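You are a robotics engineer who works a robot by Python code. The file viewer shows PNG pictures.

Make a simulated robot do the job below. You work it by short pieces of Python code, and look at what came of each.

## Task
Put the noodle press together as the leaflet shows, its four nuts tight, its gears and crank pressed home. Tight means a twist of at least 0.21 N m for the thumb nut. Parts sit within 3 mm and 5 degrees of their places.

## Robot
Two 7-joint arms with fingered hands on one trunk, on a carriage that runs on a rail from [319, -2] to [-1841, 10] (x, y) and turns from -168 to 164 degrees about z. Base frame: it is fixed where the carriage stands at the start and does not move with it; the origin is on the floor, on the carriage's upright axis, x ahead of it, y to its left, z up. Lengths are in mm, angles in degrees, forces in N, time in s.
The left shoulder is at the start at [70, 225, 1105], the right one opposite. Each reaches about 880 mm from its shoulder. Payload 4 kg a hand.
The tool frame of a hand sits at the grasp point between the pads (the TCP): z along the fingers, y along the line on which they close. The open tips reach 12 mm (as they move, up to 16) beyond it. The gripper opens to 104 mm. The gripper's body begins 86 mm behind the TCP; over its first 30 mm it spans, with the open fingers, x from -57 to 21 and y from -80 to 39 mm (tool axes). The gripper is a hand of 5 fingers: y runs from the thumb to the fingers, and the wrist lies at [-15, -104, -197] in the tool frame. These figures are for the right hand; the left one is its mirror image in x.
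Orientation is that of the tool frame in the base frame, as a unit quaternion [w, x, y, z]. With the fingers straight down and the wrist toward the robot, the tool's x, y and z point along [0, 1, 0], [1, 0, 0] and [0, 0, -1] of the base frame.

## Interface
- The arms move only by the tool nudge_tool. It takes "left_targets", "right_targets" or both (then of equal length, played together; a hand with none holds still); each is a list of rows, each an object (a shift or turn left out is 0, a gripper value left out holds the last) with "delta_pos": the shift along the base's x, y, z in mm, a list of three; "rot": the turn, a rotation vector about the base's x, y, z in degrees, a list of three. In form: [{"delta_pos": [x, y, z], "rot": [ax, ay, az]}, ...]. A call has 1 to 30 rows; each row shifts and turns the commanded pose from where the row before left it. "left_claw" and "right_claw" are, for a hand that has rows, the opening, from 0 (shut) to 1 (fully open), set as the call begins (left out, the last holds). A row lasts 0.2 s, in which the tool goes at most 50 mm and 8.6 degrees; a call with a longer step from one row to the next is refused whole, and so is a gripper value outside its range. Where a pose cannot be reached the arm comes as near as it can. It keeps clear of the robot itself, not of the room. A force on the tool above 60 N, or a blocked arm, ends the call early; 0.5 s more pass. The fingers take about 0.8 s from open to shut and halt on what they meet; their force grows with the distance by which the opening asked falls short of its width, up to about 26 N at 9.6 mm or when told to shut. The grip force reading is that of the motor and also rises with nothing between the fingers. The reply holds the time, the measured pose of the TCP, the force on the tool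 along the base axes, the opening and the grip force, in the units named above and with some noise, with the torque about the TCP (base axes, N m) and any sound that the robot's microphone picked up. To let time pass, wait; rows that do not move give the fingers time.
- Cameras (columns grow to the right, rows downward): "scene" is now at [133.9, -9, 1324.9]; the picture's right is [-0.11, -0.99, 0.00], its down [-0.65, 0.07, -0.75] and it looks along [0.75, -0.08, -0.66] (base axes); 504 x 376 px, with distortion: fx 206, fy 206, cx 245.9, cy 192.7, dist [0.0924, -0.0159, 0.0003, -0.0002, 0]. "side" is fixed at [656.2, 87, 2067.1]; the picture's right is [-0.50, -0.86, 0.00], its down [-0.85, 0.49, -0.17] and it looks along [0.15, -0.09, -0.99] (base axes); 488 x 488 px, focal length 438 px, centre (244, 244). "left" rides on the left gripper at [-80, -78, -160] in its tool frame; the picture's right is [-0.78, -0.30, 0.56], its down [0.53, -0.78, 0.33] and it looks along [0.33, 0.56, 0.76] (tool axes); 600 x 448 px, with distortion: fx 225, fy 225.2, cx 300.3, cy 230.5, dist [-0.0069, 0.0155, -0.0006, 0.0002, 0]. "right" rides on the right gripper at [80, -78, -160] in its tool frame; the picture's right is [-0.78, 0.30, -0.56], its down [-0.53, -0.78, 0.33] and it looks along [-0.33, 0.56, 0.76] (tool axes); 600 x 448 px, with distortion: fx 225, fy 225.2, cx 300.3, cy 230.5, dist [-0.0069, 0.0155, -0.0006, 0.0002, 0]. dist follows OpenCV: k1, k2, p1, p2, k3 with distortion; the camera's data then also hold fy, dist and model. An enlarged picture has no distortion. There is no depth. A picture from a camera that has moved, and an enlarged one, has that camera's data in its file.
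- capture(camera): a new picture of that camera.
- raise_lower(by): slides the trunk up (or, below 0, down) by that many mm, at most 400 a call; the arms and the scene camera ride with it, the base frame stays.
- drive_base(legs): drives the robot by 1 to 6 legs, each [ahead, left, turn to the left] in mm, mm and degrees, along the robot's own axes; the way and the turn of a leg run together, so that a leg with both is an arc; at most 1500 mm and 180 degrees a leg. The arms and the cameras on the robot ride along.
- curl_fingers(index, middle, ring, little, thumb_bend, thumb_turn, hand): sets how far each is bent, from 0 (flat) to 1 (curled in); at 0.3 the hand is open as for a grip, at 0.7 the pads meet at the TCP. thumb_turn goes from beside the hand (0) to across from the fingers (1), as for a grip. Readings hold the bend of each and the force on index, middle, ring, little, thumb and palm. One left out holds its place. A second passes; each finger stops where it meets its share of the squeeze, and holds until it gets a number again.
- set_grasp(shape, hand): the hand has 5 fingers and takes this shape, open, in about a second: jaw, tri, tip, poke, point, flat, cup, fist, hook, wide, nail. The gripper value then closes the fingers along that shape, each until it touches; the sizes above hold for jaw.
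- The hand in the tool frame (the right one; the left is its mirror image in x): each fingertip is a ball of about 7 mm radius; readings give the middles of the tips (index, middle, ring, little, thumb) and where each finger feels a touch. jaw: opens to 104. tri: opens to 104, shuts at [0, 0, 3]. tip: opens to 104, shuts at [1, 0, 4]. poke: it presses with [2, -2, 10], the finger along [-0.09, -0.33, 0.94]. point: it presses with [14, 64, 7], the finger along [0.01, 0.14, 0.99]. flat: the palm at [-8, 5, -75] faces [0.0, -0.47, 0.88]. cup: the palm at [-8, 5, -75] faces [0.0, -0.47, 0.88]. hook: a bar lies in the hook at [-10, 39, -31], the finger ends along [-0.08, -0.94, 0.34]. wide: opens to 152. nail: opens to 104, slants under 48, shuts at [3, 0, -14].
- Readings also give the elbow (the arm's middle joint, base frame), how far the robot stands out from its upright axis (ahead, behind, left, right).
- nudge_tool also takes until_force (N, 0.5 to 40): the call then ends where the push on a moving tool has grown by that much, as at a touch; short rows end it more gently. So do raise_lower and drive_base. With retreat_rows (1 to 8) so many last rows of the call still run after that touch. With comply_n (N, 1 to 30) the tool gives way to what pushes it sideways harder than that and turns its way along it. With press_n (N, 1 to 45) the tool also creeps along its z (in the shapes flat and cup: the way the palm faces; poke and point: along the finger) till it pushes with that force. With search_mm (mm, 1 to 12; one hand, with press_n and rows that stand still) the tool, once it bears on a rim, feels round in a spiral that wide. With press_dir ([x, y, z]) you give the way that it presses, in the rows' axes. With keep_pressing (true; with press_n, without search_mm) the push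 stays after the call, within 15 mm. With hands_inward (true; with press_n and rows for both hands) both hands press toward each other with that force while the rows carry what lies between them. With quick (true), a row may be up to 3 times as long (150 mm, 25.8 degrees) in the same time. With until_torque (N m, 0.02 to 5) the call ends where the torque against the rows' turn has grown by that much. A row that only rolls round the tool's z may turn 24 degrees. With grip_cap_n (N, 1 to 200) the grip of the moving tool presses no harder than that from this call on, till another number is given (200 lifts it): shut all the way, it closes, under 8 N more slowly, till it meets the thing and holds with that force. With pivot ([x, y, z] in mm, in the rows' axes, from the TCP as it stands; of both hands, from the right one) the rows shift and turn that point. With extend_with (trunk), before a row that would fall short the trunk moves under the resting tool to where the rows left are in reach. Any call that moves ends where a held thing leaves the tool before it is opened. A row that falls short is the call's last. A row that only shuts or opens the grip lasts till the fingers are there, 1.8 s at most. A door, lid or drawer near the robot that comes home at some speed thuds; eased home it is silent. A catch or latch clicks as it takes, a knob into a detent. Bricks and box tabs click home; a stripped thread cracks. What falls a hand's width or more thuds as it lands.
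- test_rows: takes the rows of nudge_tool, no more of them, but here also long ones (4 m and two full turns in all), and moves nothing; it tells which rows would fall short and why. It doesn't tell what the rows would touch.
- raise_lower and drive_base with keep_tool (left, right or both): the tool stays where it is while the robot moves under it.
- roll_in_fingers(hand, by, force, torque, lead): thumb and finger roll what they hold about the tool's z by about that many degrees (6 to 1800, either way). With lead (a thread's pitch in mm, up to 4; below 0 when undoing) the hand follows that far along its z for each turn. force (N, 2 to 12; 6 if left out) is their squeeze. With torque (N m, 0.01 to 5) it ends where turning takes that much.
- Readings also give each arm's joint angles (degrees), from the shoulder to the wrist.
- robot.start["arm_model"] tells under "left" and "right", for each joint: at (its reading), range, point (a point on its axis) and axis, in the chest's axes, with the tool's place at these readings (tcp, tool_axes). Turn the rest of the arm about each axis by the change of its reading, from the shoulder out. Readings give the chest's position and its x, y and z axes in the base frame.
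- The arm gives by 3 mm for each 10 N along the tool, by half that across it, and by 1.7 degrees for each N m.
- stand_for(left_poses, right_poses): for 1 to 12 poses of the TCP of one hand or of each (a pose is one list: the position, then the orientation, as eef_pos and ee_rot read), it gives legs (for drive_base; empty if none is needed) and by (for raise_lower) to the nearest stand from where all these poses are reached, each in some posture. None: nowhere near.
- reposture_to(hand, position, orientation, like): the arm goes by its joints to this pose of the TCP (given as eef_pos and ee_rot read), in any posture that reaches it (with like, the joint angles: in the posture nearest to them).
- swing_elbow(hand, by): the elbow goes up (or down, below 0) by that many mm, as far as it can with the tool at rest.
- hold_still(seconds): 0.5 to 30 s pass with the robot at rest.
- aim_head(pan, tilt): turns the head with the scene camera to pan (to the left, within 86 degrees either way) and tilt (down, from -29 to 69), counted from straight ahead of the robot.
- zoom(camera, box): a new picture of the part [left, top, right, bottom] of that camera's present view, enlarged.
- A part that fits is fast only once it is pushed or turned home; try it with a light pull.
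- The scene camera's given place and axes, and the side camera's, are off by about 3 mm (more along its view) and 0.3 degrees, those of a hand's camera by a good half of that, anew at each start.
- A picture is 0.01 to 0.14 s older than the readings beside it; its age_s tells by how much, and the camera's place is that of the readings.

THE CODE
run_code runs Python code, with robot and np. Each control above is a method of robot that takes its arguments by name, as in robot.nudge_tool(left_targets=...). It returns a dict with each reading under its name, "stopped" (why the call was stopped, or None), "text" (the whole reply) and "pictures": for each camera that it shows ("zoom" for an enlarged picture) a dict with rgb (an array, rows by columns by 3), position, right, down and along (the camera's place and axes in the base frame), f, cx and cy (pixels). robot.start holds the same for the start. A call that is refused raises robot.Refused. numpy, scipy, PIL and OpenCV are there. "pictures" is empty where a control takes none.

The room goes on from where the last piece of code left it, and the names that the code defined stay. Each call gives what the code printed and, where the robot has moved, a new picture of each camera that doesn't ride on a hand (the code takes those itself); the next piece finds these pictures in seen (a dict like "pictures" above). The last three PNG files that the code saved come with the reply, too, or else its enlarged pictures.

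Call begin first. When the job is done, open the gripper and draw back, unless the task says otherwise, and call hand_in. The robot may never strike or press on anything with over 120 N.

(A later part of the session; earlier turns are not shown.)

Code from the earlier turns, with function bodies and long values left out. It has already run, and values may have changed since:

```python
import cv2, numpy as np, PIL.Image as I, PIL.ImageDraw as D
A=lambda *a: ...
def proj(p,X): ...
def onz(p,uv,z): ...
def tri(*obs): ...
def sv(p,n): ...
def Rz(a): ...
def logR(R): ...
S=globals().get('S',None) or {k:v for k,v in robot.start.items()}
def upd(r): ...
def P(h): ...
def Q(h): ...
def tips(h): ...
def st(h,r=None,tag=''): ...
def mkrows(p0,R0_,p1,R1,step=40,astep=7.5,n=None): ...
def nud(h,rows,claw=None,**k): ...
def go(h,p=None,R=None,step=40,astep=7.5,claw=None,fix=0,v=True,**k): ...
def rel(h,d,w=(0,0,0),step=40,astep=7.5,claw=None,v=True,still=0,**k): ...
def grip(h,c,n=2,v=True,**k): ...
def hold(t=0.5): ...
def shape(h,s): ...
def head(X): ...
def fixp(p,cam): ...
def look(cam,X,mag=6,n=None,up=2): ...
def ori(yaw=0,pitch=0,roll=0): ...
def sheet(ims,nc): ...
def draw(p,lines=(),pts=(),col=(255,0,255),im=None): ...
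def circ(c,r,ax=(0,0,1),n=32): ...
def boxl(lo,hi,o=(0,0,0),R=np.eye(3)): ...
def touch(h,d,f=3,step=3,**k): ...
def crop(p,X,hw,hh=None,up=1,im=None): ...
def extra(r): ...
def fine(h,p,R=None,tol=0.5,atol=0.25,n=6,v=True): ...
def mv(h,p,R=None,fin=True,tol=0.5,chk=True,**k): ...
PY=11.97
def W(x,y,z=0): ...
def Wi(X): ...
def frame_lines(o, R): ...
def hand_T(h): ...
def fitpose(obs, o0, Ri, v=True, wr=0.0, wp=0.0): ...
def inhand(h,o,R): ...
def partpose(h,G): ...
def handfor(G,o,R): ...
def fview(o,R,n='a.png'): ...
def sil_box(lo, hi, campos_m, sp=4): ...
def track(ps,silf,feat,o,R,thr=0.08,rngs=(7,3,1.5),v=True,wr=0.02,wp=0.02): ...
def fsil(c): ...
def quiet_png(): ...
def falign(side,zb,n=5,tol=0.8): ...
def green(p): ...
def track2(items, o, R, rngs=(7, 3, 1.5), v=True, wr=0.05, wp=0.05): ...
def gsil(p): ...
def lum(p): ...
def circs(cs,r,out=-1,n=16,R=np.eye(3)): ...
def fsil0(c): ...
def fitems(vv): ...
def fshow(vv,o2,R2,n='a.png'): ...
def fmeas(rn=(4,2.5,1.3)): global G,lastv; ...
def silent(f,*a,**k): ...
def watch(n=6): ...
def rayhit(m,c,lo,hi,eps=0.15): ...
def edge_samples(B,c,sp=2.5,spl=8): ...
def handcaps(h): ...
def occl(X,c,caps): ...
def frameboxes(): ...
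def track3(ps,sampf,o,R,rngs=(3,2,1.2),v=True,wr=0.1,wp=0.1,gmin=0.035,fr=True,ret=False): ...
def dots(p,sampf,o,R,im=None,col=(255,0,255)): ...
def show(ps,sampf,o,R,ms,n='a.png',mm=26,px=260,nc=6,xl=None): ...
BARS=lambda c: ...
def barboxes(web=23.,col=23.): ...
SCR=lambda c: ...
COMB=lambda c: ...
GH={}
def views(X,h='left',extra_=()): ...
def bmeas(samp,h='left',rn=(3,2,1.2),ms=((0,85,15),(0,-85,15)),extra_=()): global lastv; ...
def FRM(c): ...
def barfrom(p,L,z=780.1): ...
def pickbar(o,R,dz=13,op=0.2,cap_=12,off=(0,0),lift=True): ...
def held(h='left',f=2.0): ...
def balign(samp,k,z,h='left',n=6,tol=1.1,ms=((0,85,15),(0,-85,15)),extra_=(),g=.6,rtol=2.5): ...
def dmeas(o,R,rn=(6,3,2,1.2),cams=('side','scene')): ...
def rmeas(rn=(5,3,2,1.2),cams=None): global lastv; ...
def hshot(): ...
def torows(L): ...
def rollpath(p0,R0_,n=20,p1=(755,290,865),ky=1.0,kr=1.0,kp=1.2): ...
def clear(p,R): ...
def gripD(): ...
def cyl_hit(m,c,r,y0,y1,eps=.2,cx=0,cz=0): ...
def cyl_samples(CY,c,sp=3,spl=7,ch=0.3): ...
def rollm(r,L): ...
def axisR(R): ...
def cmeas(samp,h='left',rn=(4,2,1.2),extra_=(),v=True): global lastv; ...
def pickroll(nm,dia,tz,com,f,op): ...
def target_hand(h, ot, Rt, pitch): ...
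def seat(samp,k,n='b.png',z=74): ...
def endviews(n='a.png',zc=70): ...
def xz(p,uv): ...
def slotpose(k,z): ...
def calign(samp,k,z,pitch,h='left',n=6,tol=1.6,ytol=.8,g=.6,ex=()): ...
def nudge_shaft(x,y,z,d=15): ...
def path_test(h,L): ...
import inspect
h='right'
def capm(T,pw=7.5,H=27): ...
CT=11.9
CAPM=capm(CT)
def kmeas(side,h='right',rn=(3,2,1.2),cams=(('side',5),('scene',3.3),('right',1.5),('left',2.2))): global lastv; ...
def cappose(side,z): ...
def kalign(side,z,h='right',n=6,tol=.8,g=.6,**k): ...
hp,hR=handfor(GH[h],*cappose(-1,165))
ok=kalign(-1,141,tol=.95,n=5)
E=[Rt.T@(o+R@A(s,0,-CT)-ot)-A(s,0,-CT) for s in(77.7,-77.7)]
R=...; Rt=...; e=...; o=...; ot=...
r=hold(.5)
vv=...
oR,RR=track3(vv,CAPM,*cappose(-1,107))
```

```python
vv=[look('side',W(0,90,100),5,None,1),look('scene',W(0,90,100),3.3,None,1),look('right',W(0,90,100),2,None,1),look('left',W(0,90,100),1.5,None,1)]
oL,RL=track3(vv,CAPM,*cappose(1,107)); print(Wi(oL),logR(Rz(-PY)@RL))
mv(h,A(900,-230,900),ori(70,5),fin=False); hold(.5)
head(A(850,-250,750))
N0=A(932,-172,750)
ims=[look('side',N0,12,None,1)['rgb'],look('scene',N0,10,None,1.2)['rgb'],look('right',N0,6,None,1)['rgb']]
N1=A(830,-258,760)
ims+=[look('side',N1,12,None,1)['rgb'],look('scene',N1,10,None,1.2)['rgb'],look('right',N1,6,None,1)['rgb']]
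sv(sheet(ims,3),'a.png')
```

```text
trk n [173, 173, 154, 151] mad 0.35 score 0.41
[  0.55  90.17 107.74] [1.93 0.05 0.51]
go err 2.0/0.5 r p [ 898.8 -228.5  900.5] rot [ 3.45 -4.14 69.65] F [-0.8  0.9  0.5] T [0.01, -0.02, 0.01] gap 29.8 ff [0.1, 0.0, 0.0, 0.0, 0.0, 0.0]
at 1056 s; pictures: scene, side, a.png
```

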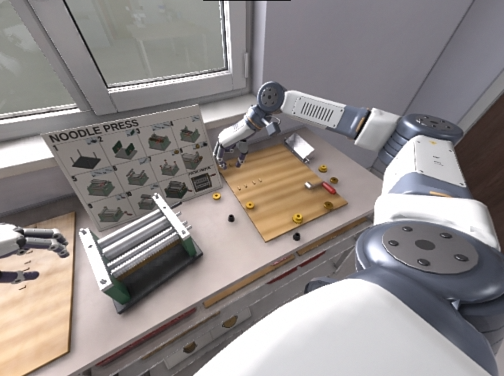

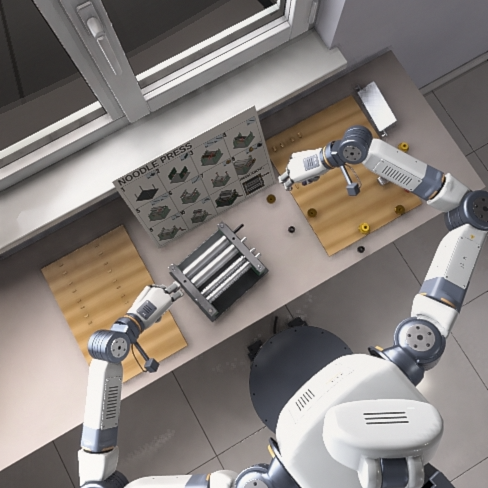

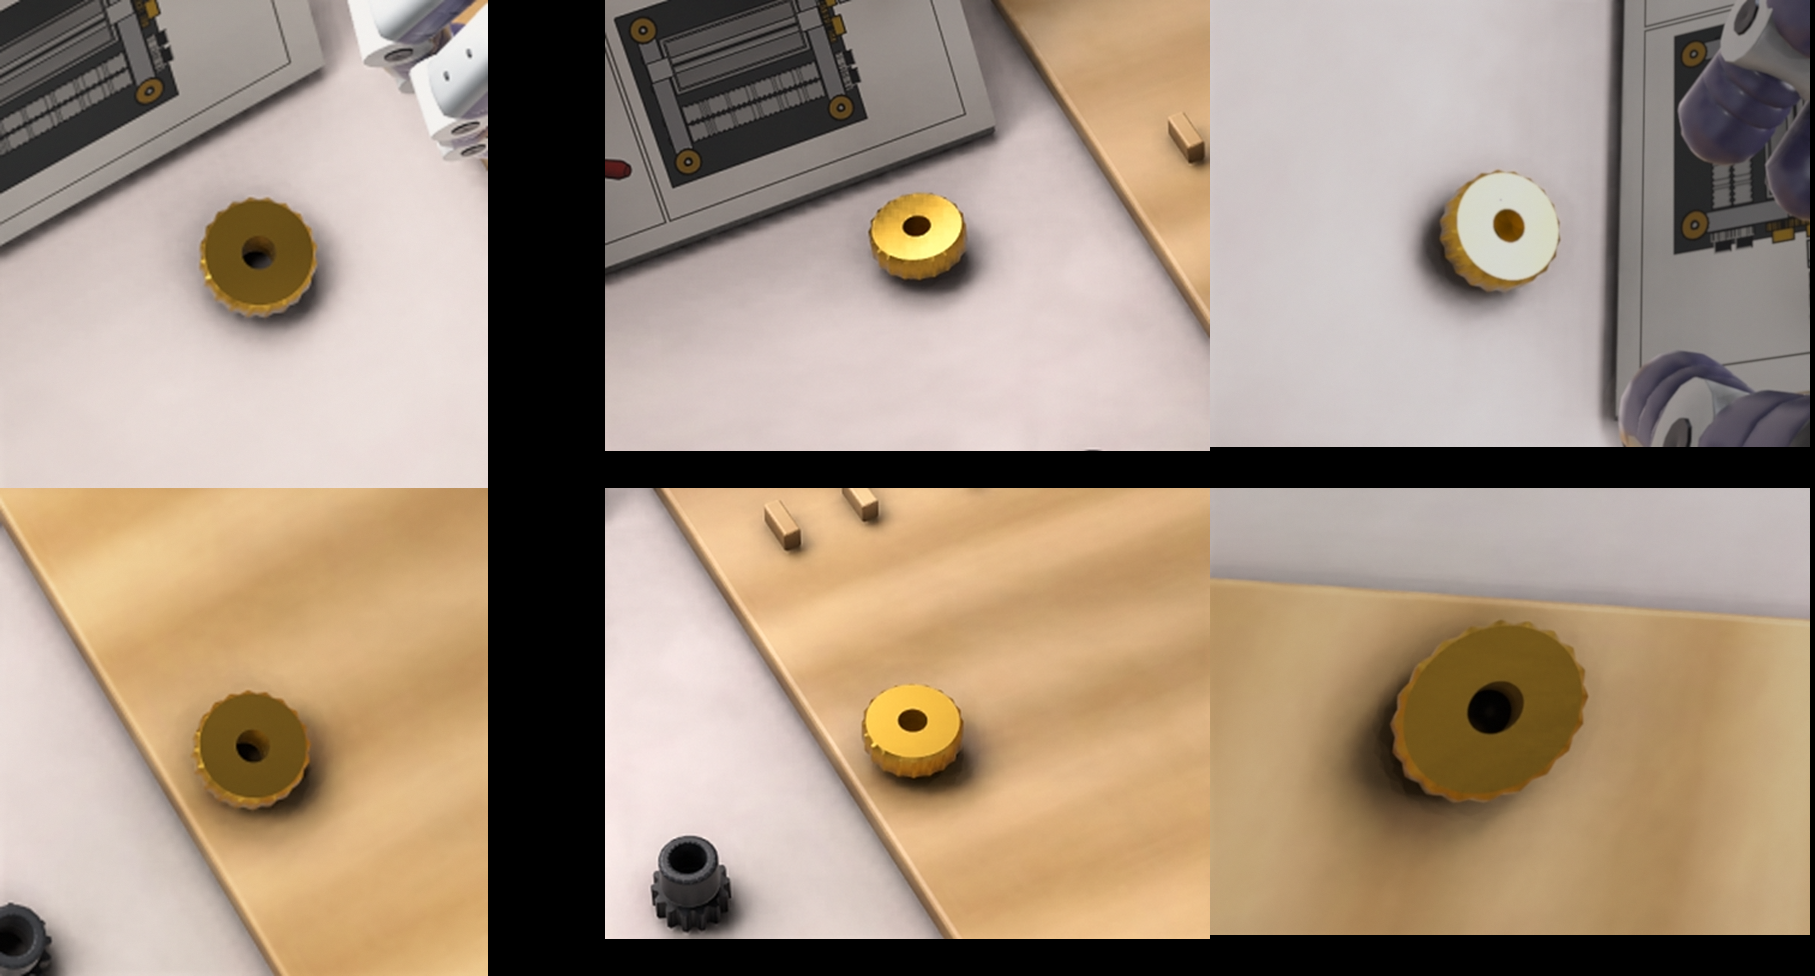

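```python
def ringS(rings):
    # circles about model z: (r,z)
    def f(c):
        m=[];d=[]
        for r,z in rings:
            for a in np.linspace(0,2*np.pi,int(max(16,2*np.pi*r/2.)),endpoint=False): m.append((r*np.cos(a),r*np.sin(a),z)); d.append((-np.sin(a),np.cos(a),0))
        return A(m),A(d)
    return f
vv=[look('side',N1,12,None,1),look('scene',N1,10,None,1),look('right',N1,6,None,1)]
X=tri([vv[0],vv[1],vv[2]],[(253,257),((912-605)/1.2,(720-488)/1.2),(1496-1210,707-488)]) if False else None
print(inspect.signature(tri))
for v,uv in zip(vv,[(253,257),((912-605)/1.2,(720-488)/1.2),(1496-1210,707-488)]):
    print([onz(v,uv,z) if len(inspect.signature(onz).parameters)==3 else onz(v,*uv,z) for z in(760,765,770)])
```

```text
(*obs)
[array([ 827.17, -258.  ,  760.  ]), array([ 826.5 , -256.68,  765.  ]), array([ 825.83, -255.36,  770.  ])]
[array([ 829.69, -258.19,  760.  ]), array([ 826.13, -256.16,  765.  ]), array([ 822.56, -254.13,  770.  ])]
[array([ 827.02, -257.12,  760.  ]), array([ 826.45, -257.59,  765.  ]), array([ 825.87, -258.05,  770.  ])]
at 1056 s; pictures: 2663_zoom.png, 2665_zoom.png, 2667_zoom.png
```

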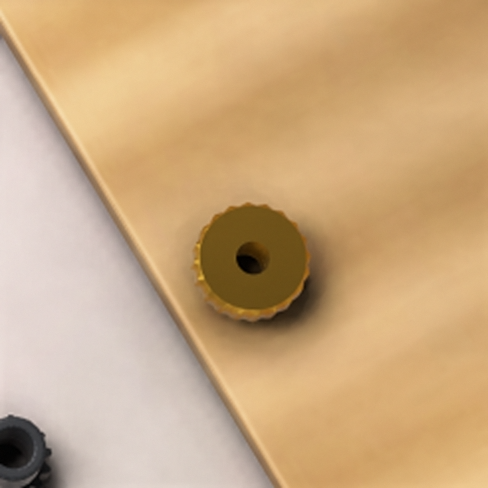

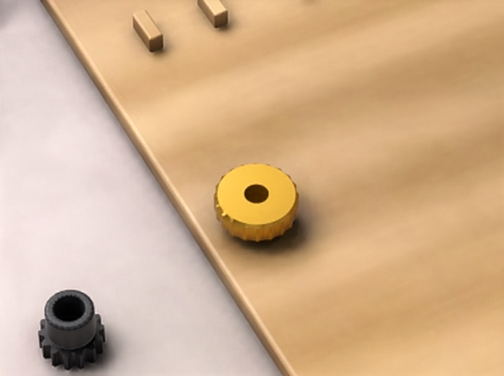

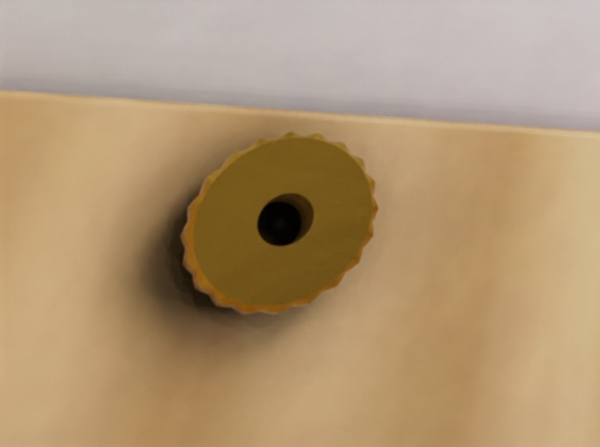

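```python
best=[]
for r1 in(12.5,13,13.5,14,14.5):
  for r0 in(3.8,4.1,4.4):
    oo,RR,s=track3(vv,ringS([(r1,0),(r0,0)]),A(826.3,-256.8,765),np.eye(3),rngs=(1.5,1),v=False,ret=True,fr=False,wr=.5); best.append((round(s,2),r1,r0,oo))
best.sort(key=lambda t:-t[0]); print(best[:4])
s,r1,r0,oo=best[0]
ims=[]
for v in vv:
    im=draw(v,[circ(oo,r1),circ(oo,r0)]); im=draw(v,[circ(oo-A(0,0,1),15),circ(oo-A(0,0,10.5),15)],col=(0,255,255),im=im); ims.append(crop(v,oo,120,up=2,im=im))
sv(sheet(ims,3),'a.png')
```

```text
[(0.76, 14, 4.1, array([ 826.81, -257.17,  763.61])), (0.73, 14, 4.4, array([ 826.8 , -257.19,  763.61])), (0.72, 14, 3.8, array([ 826.84, -257.18,  763.64])), (0.7, 13.5, 4.1, array([ 826.67, -256.93,  763.95]))]
at 1056 s; pictures: a.png
```

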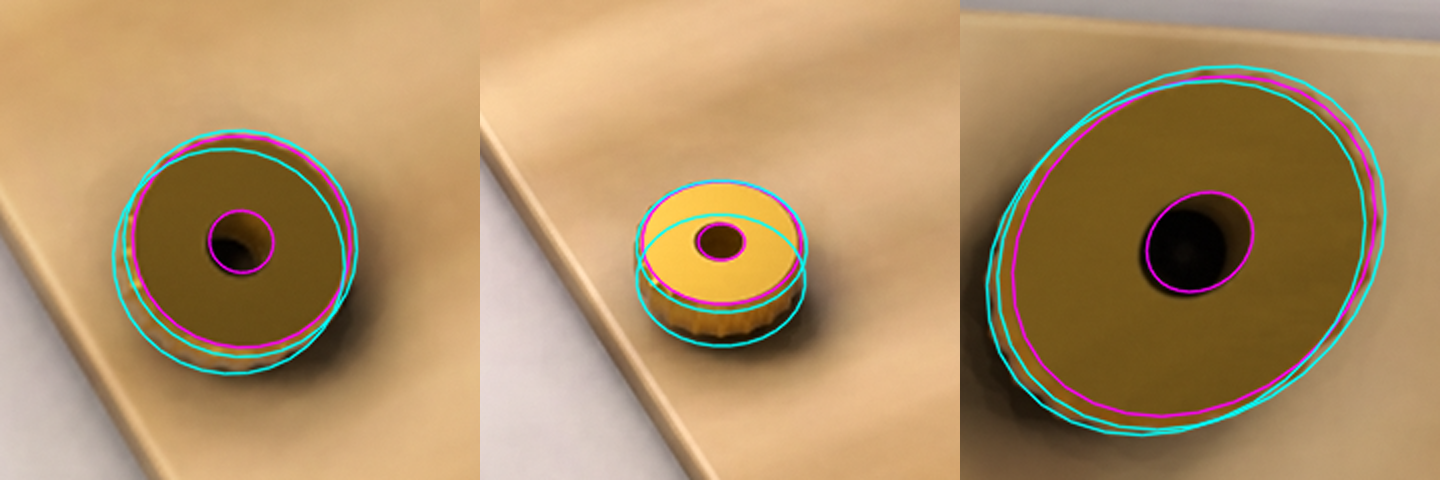

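```python
NUT=ringS([(13.8,0),(4.15,0)])
def nutfind(X,cams=(('side',12),('scene',9),('right',5))):
    vv=[look(c,X,m,None,1) for c,m in cams]
    # coarse grid search
    best=[]
    for dx in(-6,-3,0,3,6):
        for dy in(-3,0,3):
            o,R,s=track3(vv,NUT,A(X)+A(dx,dy,0),np.eye(3),rngs=(2.5,1.2),v=False,ret=True,fr=False,wr=.5); best.append((s,o))
    s,o=max(best,key=lambda t:t[0]); print(round(s,2),o); return o,vv
NP={}
NP[1]=A(826.8,-257.1,763.8)
ims=[]
for k,X in((0,A(928,-171,754)),(2,A(701,-497,764)),(3,A(792,-612,754))):
    NP[k],vv=nutfind(X,(('side',12),('scene',9))+((('right',5),) if k==0 else ()))
    ims+=[crop(v,NP[k],100,up=1.5,im=draw(v,[circ(NP[k],13.8),circ(NP[k],4.15)])) for v in vv]
sv(sheet(ims,4),'a.png')
shape(h,'tip'); print(A(S['right_fingertips']))
for c in(0.42,0.28):
    grip(h,c,n=5); print(A(S['right_fingertips']))
grip(h,0.45,n=4)
look('right',P(h),1.5,'b.png',1.5)
```

```text
0.82 [ 930.19 -172.93  753.07]
0.99 [ 699.81 -495.83  764.15]
1.03 [ 789.82 -612.55  753.88]
tip r p [ 898.8 -228.2  900.8] rot [ 3.28 -4.14 69.79] F [ 0.3  0.4 -0.2] T [-0.02, -0.01, 0.01] gap 97.2 ff [0.0, 0.1, 0.0, 0.0, 0.0, 0.0]  
[[  0.9  56.5   3.1]
 [ -8.6  -3.  -44.6]
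 [-25.4  -6.5 -55.4]
 [-36.1  -8.1 -61.9]
 [ -0.2 -59.3   1.7]]
grip r p [ 898.8 -228.2  900.7] rot [ 3.28 -4.14 69.79] F ('mean', [0.11, -0.05, -0.12]) T [0.03, 0.0, -0.01] gap 44.5 ff [0.0, 0.1, 0.1, 0.0, 0.0, 0.0]  
[[  0.2  28.8   3.8]
 [ -8.7  -4.3 -47.1]
 [-25.4  -6.5 -55.4]
 [-37.1  -8.  -61.6]
 [  0.  -28.6   2.5]]
grip r p [ 898.8 -228.2  900.8] rot [ 3.28 -4.14 69.79] F ('mean', [0.04, 0.05, 0.24]) T [0.01, -0.02, 0.01] gap 28.3 ff [0.0, 0.0, 0.0, 0.0, 0.1, 0.0]  
[[  0.1  21.3   4.3]
 [ -8.7  -4.3 -47.1]
 [-25.5  -6.8 -56.1]
 [-36.4  -7.7 -61.5]
 [  0.3 -21.4   2.8]]
grip r p [ 898.8 -228.2  900.8] rot [ 3.28 -4.14 69.79] F ('mean', [0.05, -0.07, 0.16]) T [-0.01, -0.03, 0.02] gap 45.5 ff [0.0, 0.1, 0.1, 0.0, 0.1, 0.0]
at 1063 s; pictures: scene, side, a.png, b.png
```

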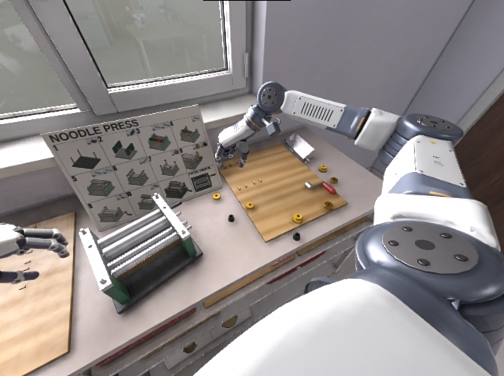

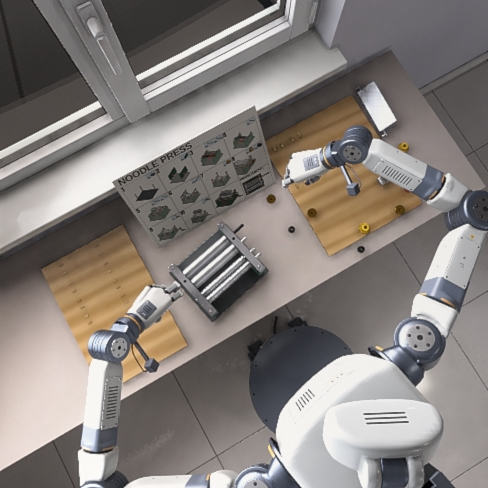

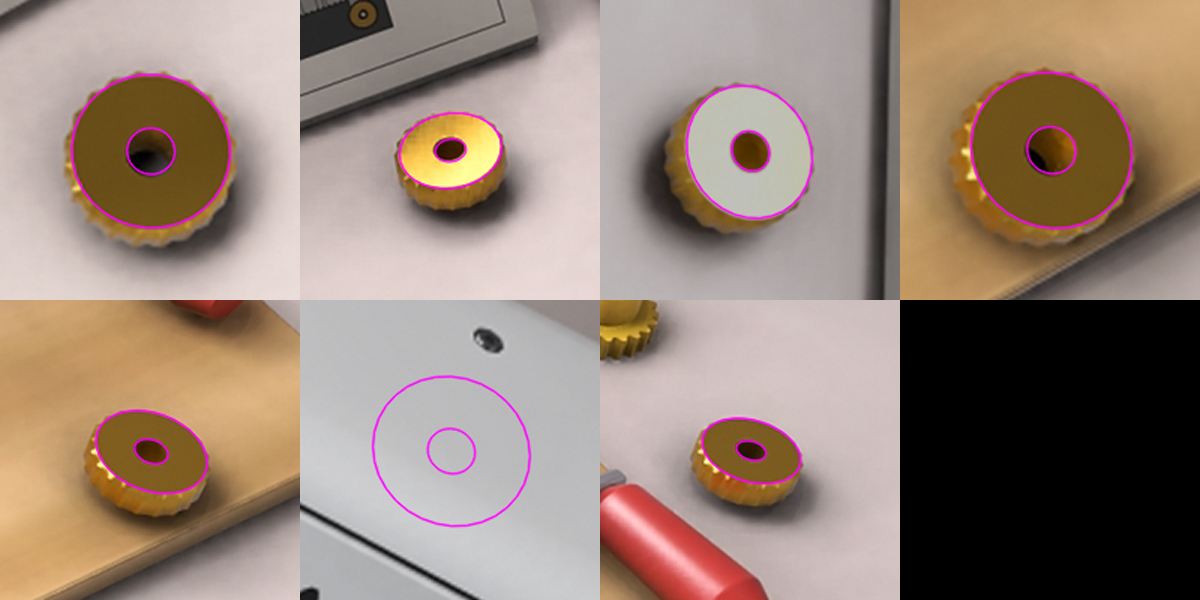

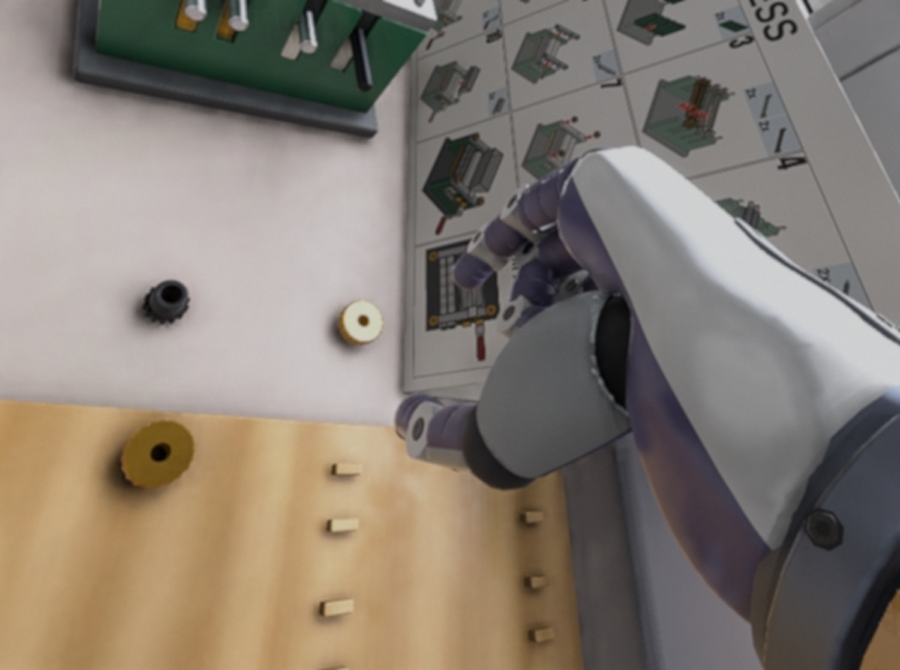

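```python
def nutpick(X,R,h='right',dz=0.2,op=0.43):
    X=A(X); pp=X+A(0,0,dz)
    mv(h,pp+A(0,0,60),R,fin=False,claw=op)
    mv(h,pp+A(0,0,14),R,fin=False,step=20)
    fine(h,pp+A(0,0,14),R,tol=.8,n=3); hold(.5)
    v=look(h,X,3,None,1); o,_=track3([v],NUT,X,np.eye(3),rngs=(2.5,1.2),fr=False,wr=1,wp=.3); o=onz(v,proj(v,o),X[2]); print('hand cam says',o-X)
    pp[:2]+= (o-X)[:2]*.5
    r=touch(h,pp-P(h),f=2.5,step=3); hold(.5)
    if np.linalg.norm(P(h)-pp)>.9: fine(h,pp,R,tol=.8,n=4); hold(.5)
    print('err',P(h)-pp,tips(h)[[0,4]])
    return pp
head(NP[1])
pp=nutpick(NP[1],ori(80))
vv=[look('scene',NP[1],8,None,1.3),look('right',NP[1],3,None,1.2)]
sv(sheet([v['rgb'] for v in vv],2),'a.png')
```

```text
go err 2.0/0.5 r p [ 826.5 -256.4  825.9] rot [-0.44 -0.26 80.02] F [-0.6 -0.4  0.7] T [0.04, 0.0, 0.02] gap 44.7 ff [0.1, 0.0, 0.0, 0.1, 0.0, 0.1]  
go err 1.8/0.3 r p [ 828.4 -257.6  777.4] rot [ 0.35  0.   80.02] F [0.5 0.1 0.3] T [0.0, -0.03, -0.02] gap 44.7 ff [0.0, 0.0, 0.1, 0.1, 0.1, 0.0]  
fine 2 err [ 0.4 -1.   1.1]/0.27 r p [ 827.2 -258.1  779.1] rot [-0.09 -0.26 79.9 ] F [-1.  -0.1  0.3] T [-0.01, -0.04, 0.01] gap 44.7 ff [0.0, 0.0, 0.1, 0.0, 0.0, 0.0]  
trk n [59] mad 0.10 score 1.00
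hand cam says [-0.34 -0.77  0.  ]
touch r p [ 824.9 -258.   762.2] rot [-0.09 -0.26 79.9 ] F [0.4 0.5 0.1] T [-0.02, 0.04, -0.03] gap 44.7 ff [0.0, 0.0, 0.0, 0.0, 0.3, 0.1]  
fine 3 err [ 1.17 -0.82  0.3 ]/0.35 r p [ 827.8 -258.3  764.3] rot [ 0.09 -0.26 80.24] F [-0.1  0.1  0.1] T [0.03, -0.02, -0.03] gap 44.7 ff [0.0, 0.1, 0.1, 0.0, 0.0, 0.0]  
err [ 1.07 -0.72  0.1 ] [[ 833.13 -228.99  761.02]
 [ 822.31 -287.8   761.37]]
at 1073 s; pictures: scene, side, a.png
```

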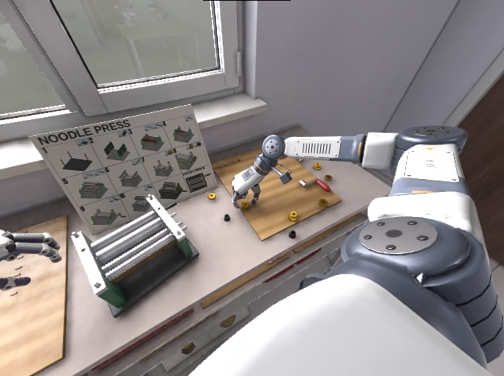

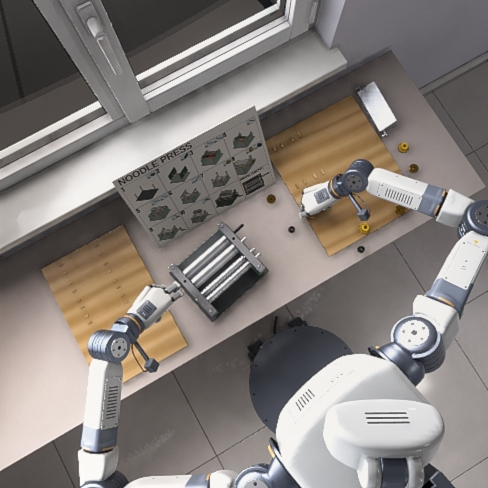

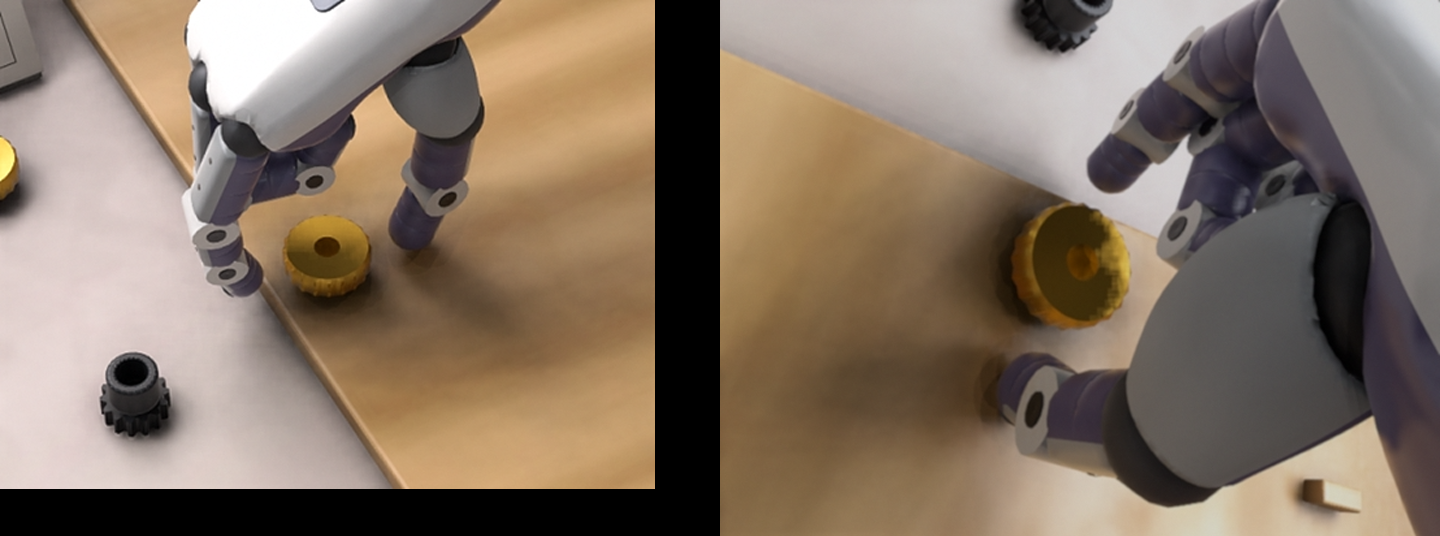

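```python
nud(h,mkrows(A(0,0,0),np.eye(3),A(-.8,.5,-.7),np.eye(3),n=2)); hold(.8); print(P(h)-pp,tips(h)[[0,4]])
grip(h,0.235,n=7,grip_cap_n=4); print(A(S['right_fingertips'])[[0,4]],S['right_touch'])
grip(h,0.21,n=3,grip_cap_n=8); print(A(S['right_fingertips'])[[0,4]],S['right_touch'])
held(h,1.5)
vv=[look('scene',NP[1],8,None,1.3),look('right',NP[1],3,None,1.2)]
o,R=track3(vv,NUT,NP[1],np.eye(3),fr=False,wr=.05); GH[h]=inhand(h,o,R); print(o,logR(R),GH[h][0])
r=rel(h,(0,0,24),step=8); hold(.5)
o,R=partpose(h,GH[h])
vv=[look('scene',o,8,None,1.3),look('right',o,3,None,1.2)]
o,R=track3(vv,NUT,o,R,fr=False,wr=.05); GH[h]=inhand(h,o,R); print(o,logR(R),GH[h][0])
sv(sheet([dots(v,NUT,o,R) for v in vv],2),'a.png')
```

```text
[ 1.47  0.68 -0.6 ] [[ 833.53 -227.59  760.32]
 [ 822.71 -286.4   760.67]]
grip r p [ 828.1 -256.8  763.2] rot [ 0.09 -0.26 80.24] F ('mean', [0.0, 0.0, -0.03]) T [-0.04, -0.02, -0.02] gap 25.2 ff [3.4, 0.0, 0.1, 0.1, 3.3, 0.1]  
[[  0.   17.6   4.7]
 [  0.1 -21.    2.7]] [[0.7, 12.5, 3.8], None, None, None, [-1.1, -14.9, 3.0]]
grip r p [ 828.1 -256.8  763.3] rot [ 0.09 -0.26 80.24] F ('mean', [-0.12, -0.12, -0.08]) T [0.01, 0.0, 0.0] gap 24.8 ff [6.9, 0.1, 0.1, 0.0, 7.0, 0.0]  
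[[  0.   17.6   4.7]
 [ -0.4 -20.3   2.7]] [[1.2, 13.5, 3.5], None, None, None, [-0.4, -15.2, 3.3]]
trk n [44, 37] mad 0.17 score 0.81
[ 828.21 -256.78  762.69] [-0.39 -1.2   0.6 ] [-0.1   0.04  0.61]
rel r p [ 826.1 -258.4  788.5] rot [ 0.09 -0.26 80.24] F [-0.5  0.  -0.1] T [-0.02, 0.03, 0.0] gap 24.8 ff [7.0, 0.1, 0.0, 0.0, 7.0, 0.1]  
trk n [43, 37] mad 0.20 score 0.70
[ 825.48 -257.13  789.68] [-1.63  0.51  0.65] [ 1.14  1.2  -1.38]
at 1078 s; pictures: scene, side, a.png
```

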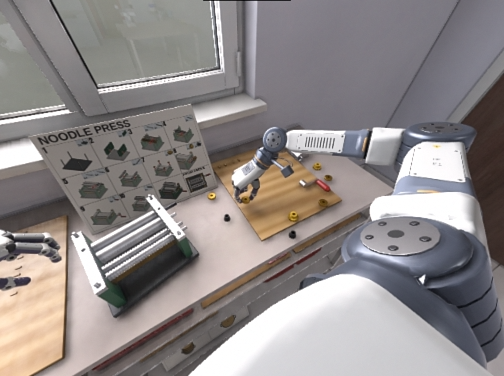

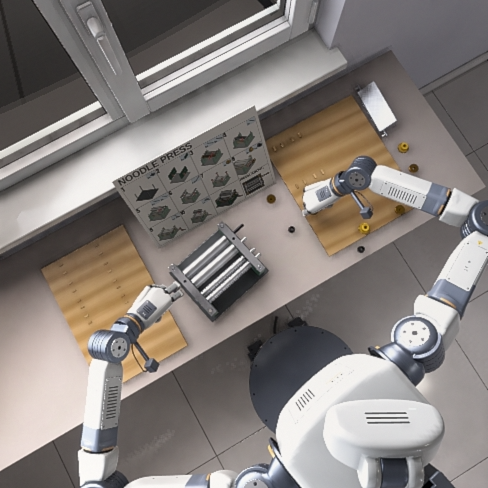

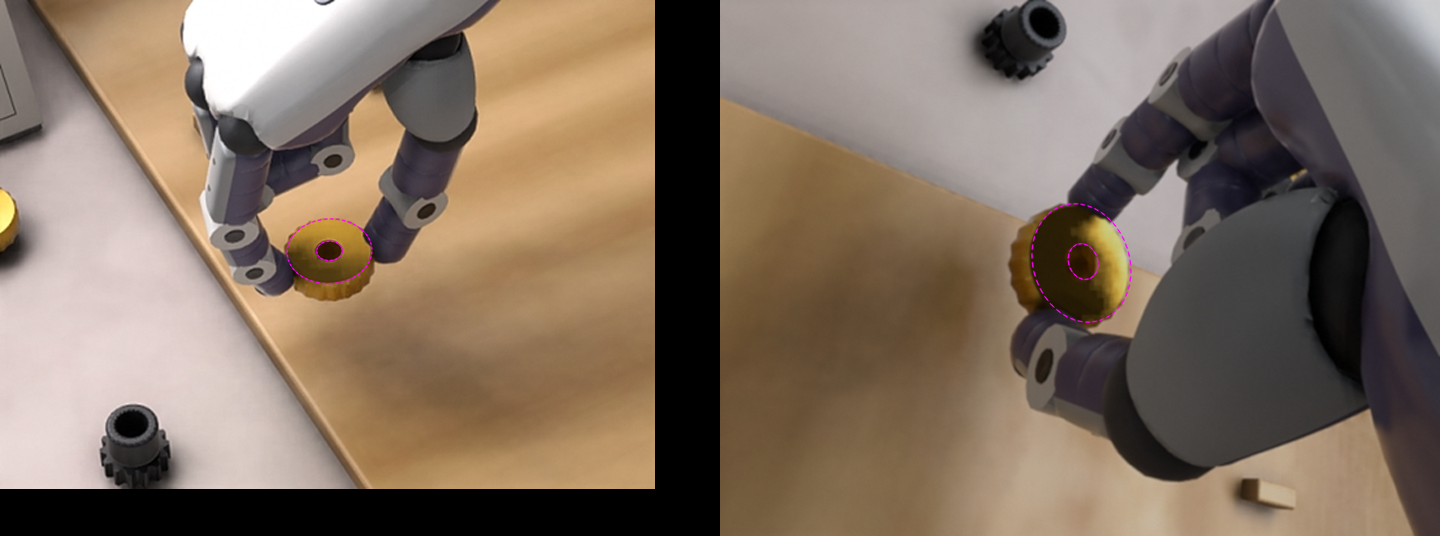

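```python
STUD={'FR':W(-77.7,-89.85,123.4),'BR':W(77.7,-89.85,123.4),'FL':W(-77.7,89.85,123.4),'BL':W(77.7,89.85,123.4)}
Rn=ori(80)
mv(h,P(h)+A(0,0,140),Rn,fin=False); held(h)
sp=STUD['FR']
mv(h,sp+A(0,0,45),Rn,fin=False); held(h)
head(sp)
mv('left',A(735,170,905),ori(-75,20),fin=False)
hold(.6)
def nmeas(sp,h='right',cams=(('scene',8),('right',3),('left',4),('side',12)),rn=(3,2,1.2)):
    global lastv
    o,R=partpose(h,GH[h]); lastv=[look(c,(o+sp)/2,m,None,1) for c,m in cams]
    o,R=track3(lastv,NUT,o,R,rngs=rn,fr=False,wr=.05); GH[h]=inhand(h,o,R)
    b=o+R@A(0,0,-13)
    print(' t',S['t'],'tilt',R[:2,2]*57.3,'bottom-stud',b-sp,'inhand',GH[h][0])
    xl=[circ(sp,3.3),circ(sp-A(0,0,15.5),3.8)]
    show(lastv,NUT,o,R,((0,0,-min(20,(o[2]-sp[2])/2+6)),),px=400,nc=4,mm=36,xl=xl)
    return o,R
o,R=nmeas(sp)
```

```text
go err 3.4/0.3 r p [ 824.9 -255.4  928.2] rot [ 0.09  0.26 80.02] F [-0.4 -0.8 -0.2] T [0.01, 0.03, 0.02] gap 23.5 ff [6.8, 0.0, 0.0, 0.0, 6.8, 0.1]  
go err 1.7/0.2 r p [756.9 -22.9 923.7] rot [ 0.09  0.09 80.13] F [ 0.4 -0.5 -0.3] T [-0.02, 0.0, 0.0] gap 24.4 ff [4.3, 0.1, 0.0, 0.0, 4.3, 0.0]  
go err 1.9/0.2 l p [733.9 168.6 904.3] rot [-13.04 -17.24 -74.12] F [ 0.2 -0.4  0.3] T [0.02, -0.03, -0.01] gap 41.3 ff [0.0, 0.0, 0.0, 0.0, 0.0, 0.0]  
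trk n [46, 39, 31, 7] mad 0.11 score 0.95
 t 1084.6 tilt [0.73 0.13] bottom-stud [ 0.67 -0.45 32.75] inhand [ 0.28 -1.37 -0.85]
at 1085 s; pictures: scene, side, a.png
```

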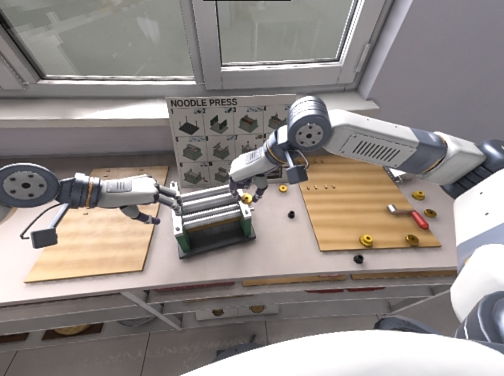

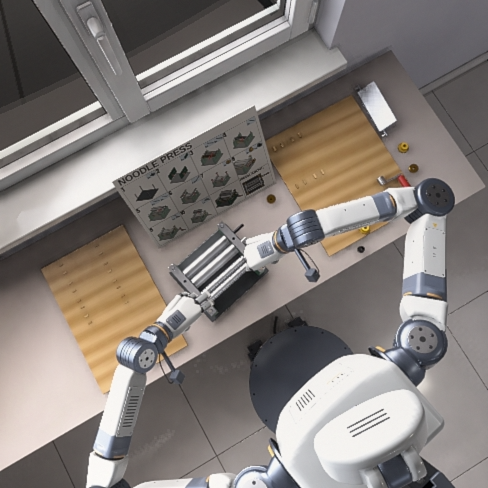

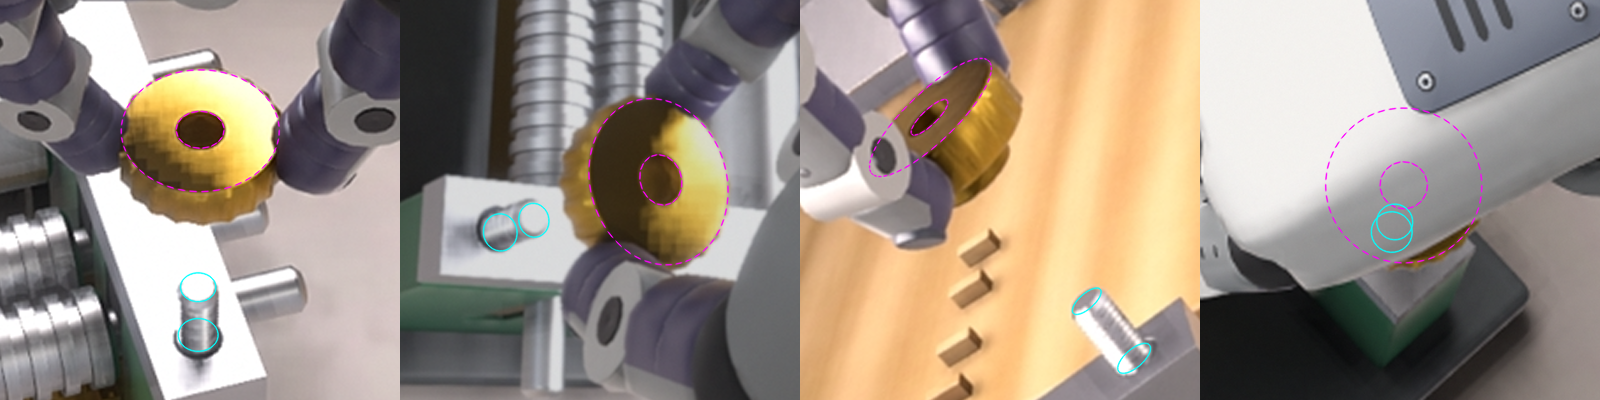

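```python
CAMS3=(('scene',8),('right',3),('left',4))
def nalign(sp,gap=3,h='right',tol=.7,n=6,g=.6,cams=CAMS3):
    for i in range(n+1):
        o,R=nmeas(sp,h,cams); held(h,1.5); b=o+R@A(0,0,-13); e=sp+A(0,0,gap)-b
        if np.linalg.norm(e[:2])<tol and abs(e[2])<2: return True
        if i==n: break
        if np.linalg.norm(e)>5: go(h,P(h)+e,Q(h),step=8,v=False)
        else: nud(h,mkrows(A(0,0,0),np.eye(3),e*g,np.eye(3),n=3))
        hold(1)
    return False
ok=nalign(sp); print(ok)
if ok:
    r=touch(h,A(0,0,-18),f=2,step=1.5); r=hold(.6); st(h,r)
    o,R=nmeas(sp,h,CAMS3)
```

```text
trk n [45, 38, 29] mad 0.08 score 1.01
 t 1084.6 tilt [0.22 0.02] bottom-stud [ 0.74 -0.37 32.81] inhand [ 0.33 -1.34 -0.91]
trk n [48, 39, 35] mad 0.22 score 0.72
 t 1087.0 tilt [-0.19 -0.24] bottom-stud [ 0.33 -0.14  3.09] inhand [ 0.86 -0.65  0.42]
True
touch r p [755.6 -24.5 882.4] rot [ 0.18  0.   80.13] F [ 0.1  1.3 -1.2] T [0.02, 0.01, -0.02] gap 24.6 ff [2.3, 0.0, 0.1, 0.0, 1.0, 0.0] STOP stopped in row 9 (right hand): the force on the tool changed by as much as was asked; the commanded pose now lies on the row's line, as far along as the tool got 
 r p [755.8 -24.4 882.4] rot [ 0.18  0.   80.13] F ('mean', [-0.04, 0.77, -0.96]) T [0.02, -0.01, -0.04] gap 22.8 ff [6.8, 0.0, 0.0, 0.0, 5.3, 0.1]  
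trk n [45, 38, 33] mad 0.18 score 0.81
 t 1089.9 tilt [ 0.3  -1.07] bottom-stud [-0.43  0.8  -9.15] inhand [ 0.66  0.86 -0.24]
at 1090 s; pictures: scene, side, a.png
```

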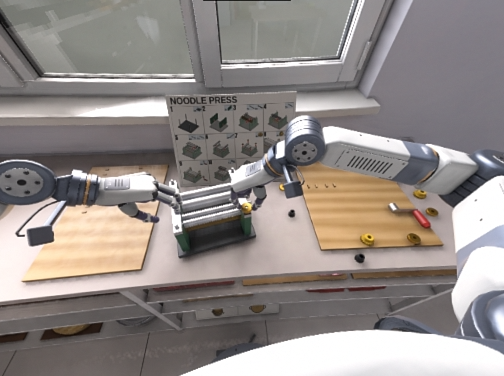

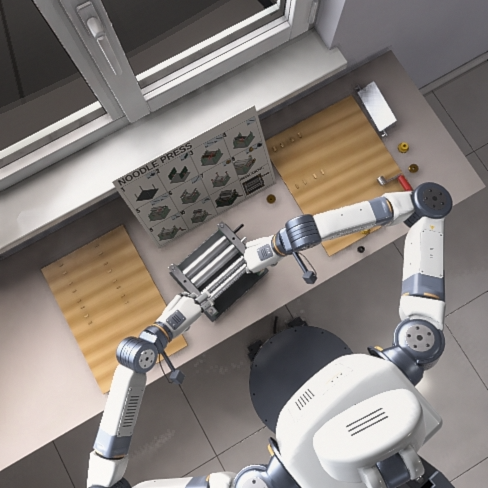

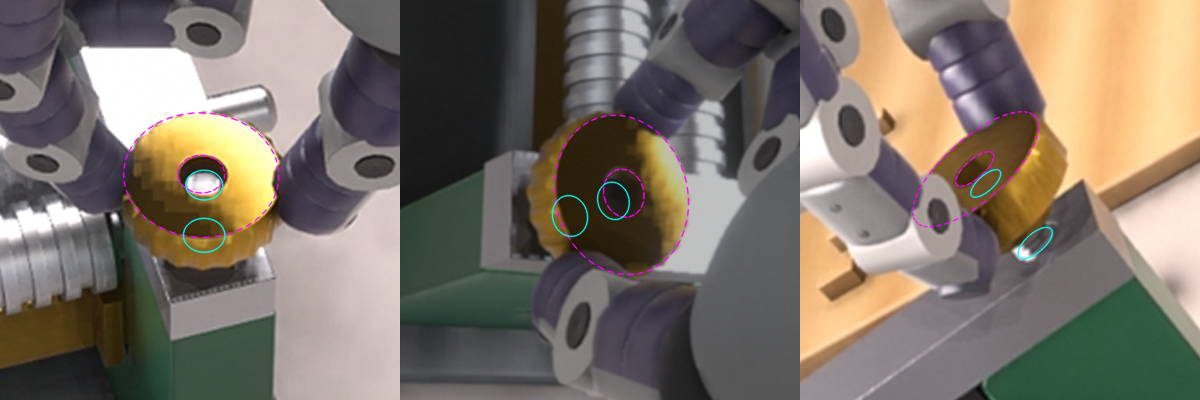

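```python
r=touch(h,A(0,0,-5),f=2.5,step=1); r=hold(.6); st(h,r)
o,R=nmeas(sp,h,CAMS3)
print(S['right_joint angles'])
r=upd(robot.roll_in_fingers(hand=h,by=360,lead=1.25,torque=0.15,force=6)); st(h,r,'roll'); print(r['text'][-900:])
GH[h]=inhand(h,o-A(0,0,1),R)
o,R=nmeas(sp,h,CAMS3)
```

```text
touch r p [755.6 -24.6 881.9] rot [ 0.18  0.   80.13] F [0.3 1.9 1.1] T [0.01, -0.01, 0.02] gap 23.4 ff [5.2, 0.0, 0.1, 0.0, 3.6, 0.1] STOP stopped in row 4 (right hand): the force on the tool changed by as much as was asked; the commanded pose now lies on the row's line, as far along as the tool got 
 r p [755.8 -24.9 882. ] rot [ 0.18  0.   80.13] F ('mean', [0.45, 2.28, 0.48]) T [0.02, -0.01, -0.06] gap 23.1 ff [6.2, 0.0, 0.0, 0.0, 3.9, 0.1]  
trk n [47, 40, 27] mad 0.15 score 0.83
 t 1091.9 tilt [ 0.12 -0.98] bottom-stud [-0.38  0.74 -9.15] inhand [ 0.74  1.32 -0.64]
[66.9, 54.3, -68.0, 124.2, 82.8, -62.6, -3.4]
roll r p [755.9 -25.5 882.4] rot [ 0.18  0.   80.13] F [-0.3 -1.   0.3] T [0.03, 0.02, 0.0] gap 29.8 ff [0.0, 0.0, 0.1, 0.0, 0.1, 0.1]  fingers rolled: 358.0 | strokes: 9
116.7, -45.8, -45.7]
left_elbow: [465.9, 540.4, 1046.3]
right_eef_pos: [755.9, -25.5, 882.4]
right_ee_rot: [-0.001, 0.086, 0.996, 0.001]
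right_wrist_force: [-0.3, -1.0, 0.3]
right_torque: [0.03, 0.02, 0.0]
right_finger_gap: 29.8
right_grasp_force: 0.0
right_shape: tip
right_bend: [0.58, 0.95, 0.96, 0.98, 0.61, 1.0]
right_finger forces: [0.0, 0.0, 0.1, 0.0, 0.1, 0.1]
right_fingertips: [[6.5, 23.1, 4.2], [-7.8, -2.9, -50.3], [-24.8, -6.4, -56.8], [-35.7, -6.3, -64.7], [-7.9, -21.9, 2.9]]
right_joint angles: [66.8, 54.3, -68.1, 124.1, 82.8, -62.5, -3.6]
right_elbow: [661.2, -434.2, 1027.6]
trunk travel left (down, up): [-600.0, 340.0]
robot x, y, heading: [307.9, -3.1, 10.3]
stands out: [511.0, 2352.0, 580.0, 562.0]
chest position: [310.2, -0.9, 1106.2]
chest axes: [[0.9832, 0.1823, 0.0], [-0.1823, 0.9832, 0.0], [0.0, 0.0, 1.0]]
head pan, tilt: [-14.9, 49.5]
fingers rolled: 358.0
strokes: 9
trk n [55, 47, 30] mad 0.16 score 0.88
 t 1110.4 tilt [ 0.31 -0.35] bottom-stud [ -0.19   0.16 -11.05] inhand [0.63 1.5  1.65]
at 1110 s; pictures: scene, side, a.png
```

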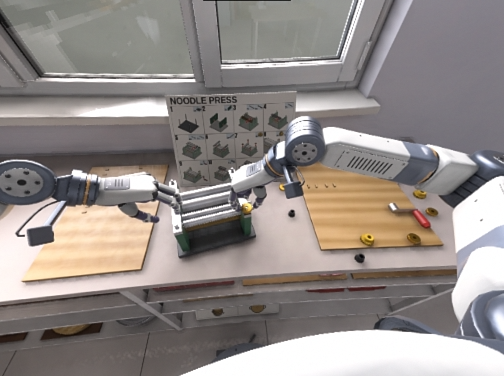

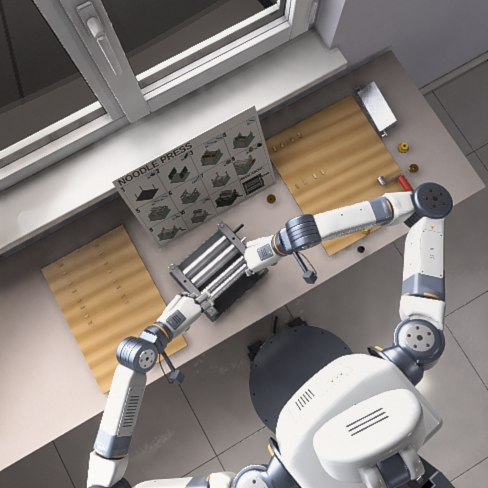

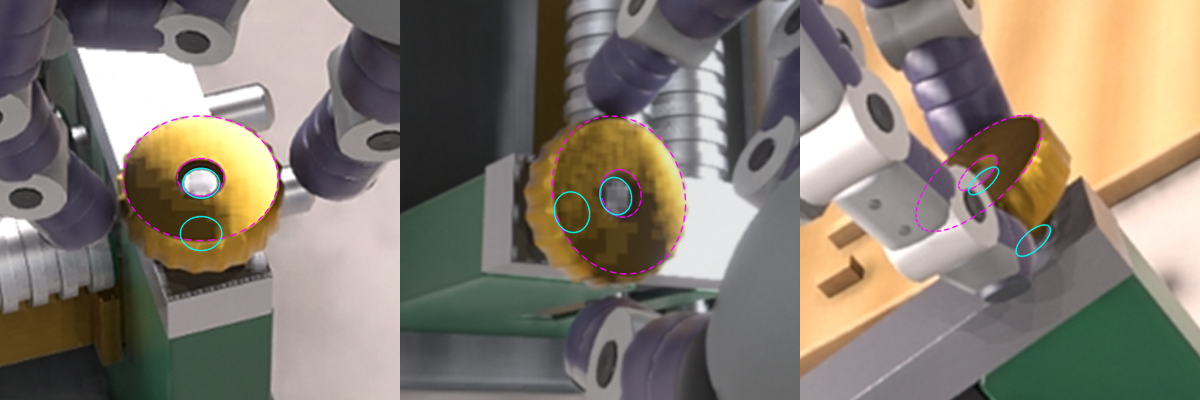

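```python
def nutz(sp,z0,h='right',cams=CAMS3):
    GH[h]=inhand(h,A(sp[0],sp[1],z0),np.eye(3)); o,R=nmeas(sp,h,cams); return o
def centre(sp,o,h='right',dz=-.5,tol=.8):
    t=A(sp[0],sp[1],o[2]+dz)
    for i in range(5):
        e=t-P(h)
        if np.linalg.norm(e[:2])<tol and abs(e[2])<1: break
        nud(h,mkrows(A(0,0,0),np.eye(3),e*.7,np.eye(3),n=2)); hold(.6)
    print('centre err',P(h)-t)
centre(sp,o)
r=upd(robot.roll_in_fingers(hand=h,by=720,lead=2,torque=0.15,force=6)); st(h,r,'roll')
o=nutz(sp,o[2]-3)
```

```text
centre err [0.05 0.59 0.15]
roll r p [756.5 -23.6 877.7] rot [ 0.18  0.   80.13] F ('mean', [-0.26, -0.39, 0.24]) T [-0.03, 0.02, -0.02] gap 26.9 ff [0.1, 0.0, 0.0, 0.0, 0.0, 0.0]  fingers rolled: 723.0 | strokes: 18
trk n [52, 46, 25] mad 0.16 score 0.83
 t 1151.1 tilt [ 0.59 -1.31] bottom-stud [ -0.72   0.51 -13.49] inhand [ 1.39 -0.42 -0.6 ]
at 1151 s; pictures: scene, side, a.png
```

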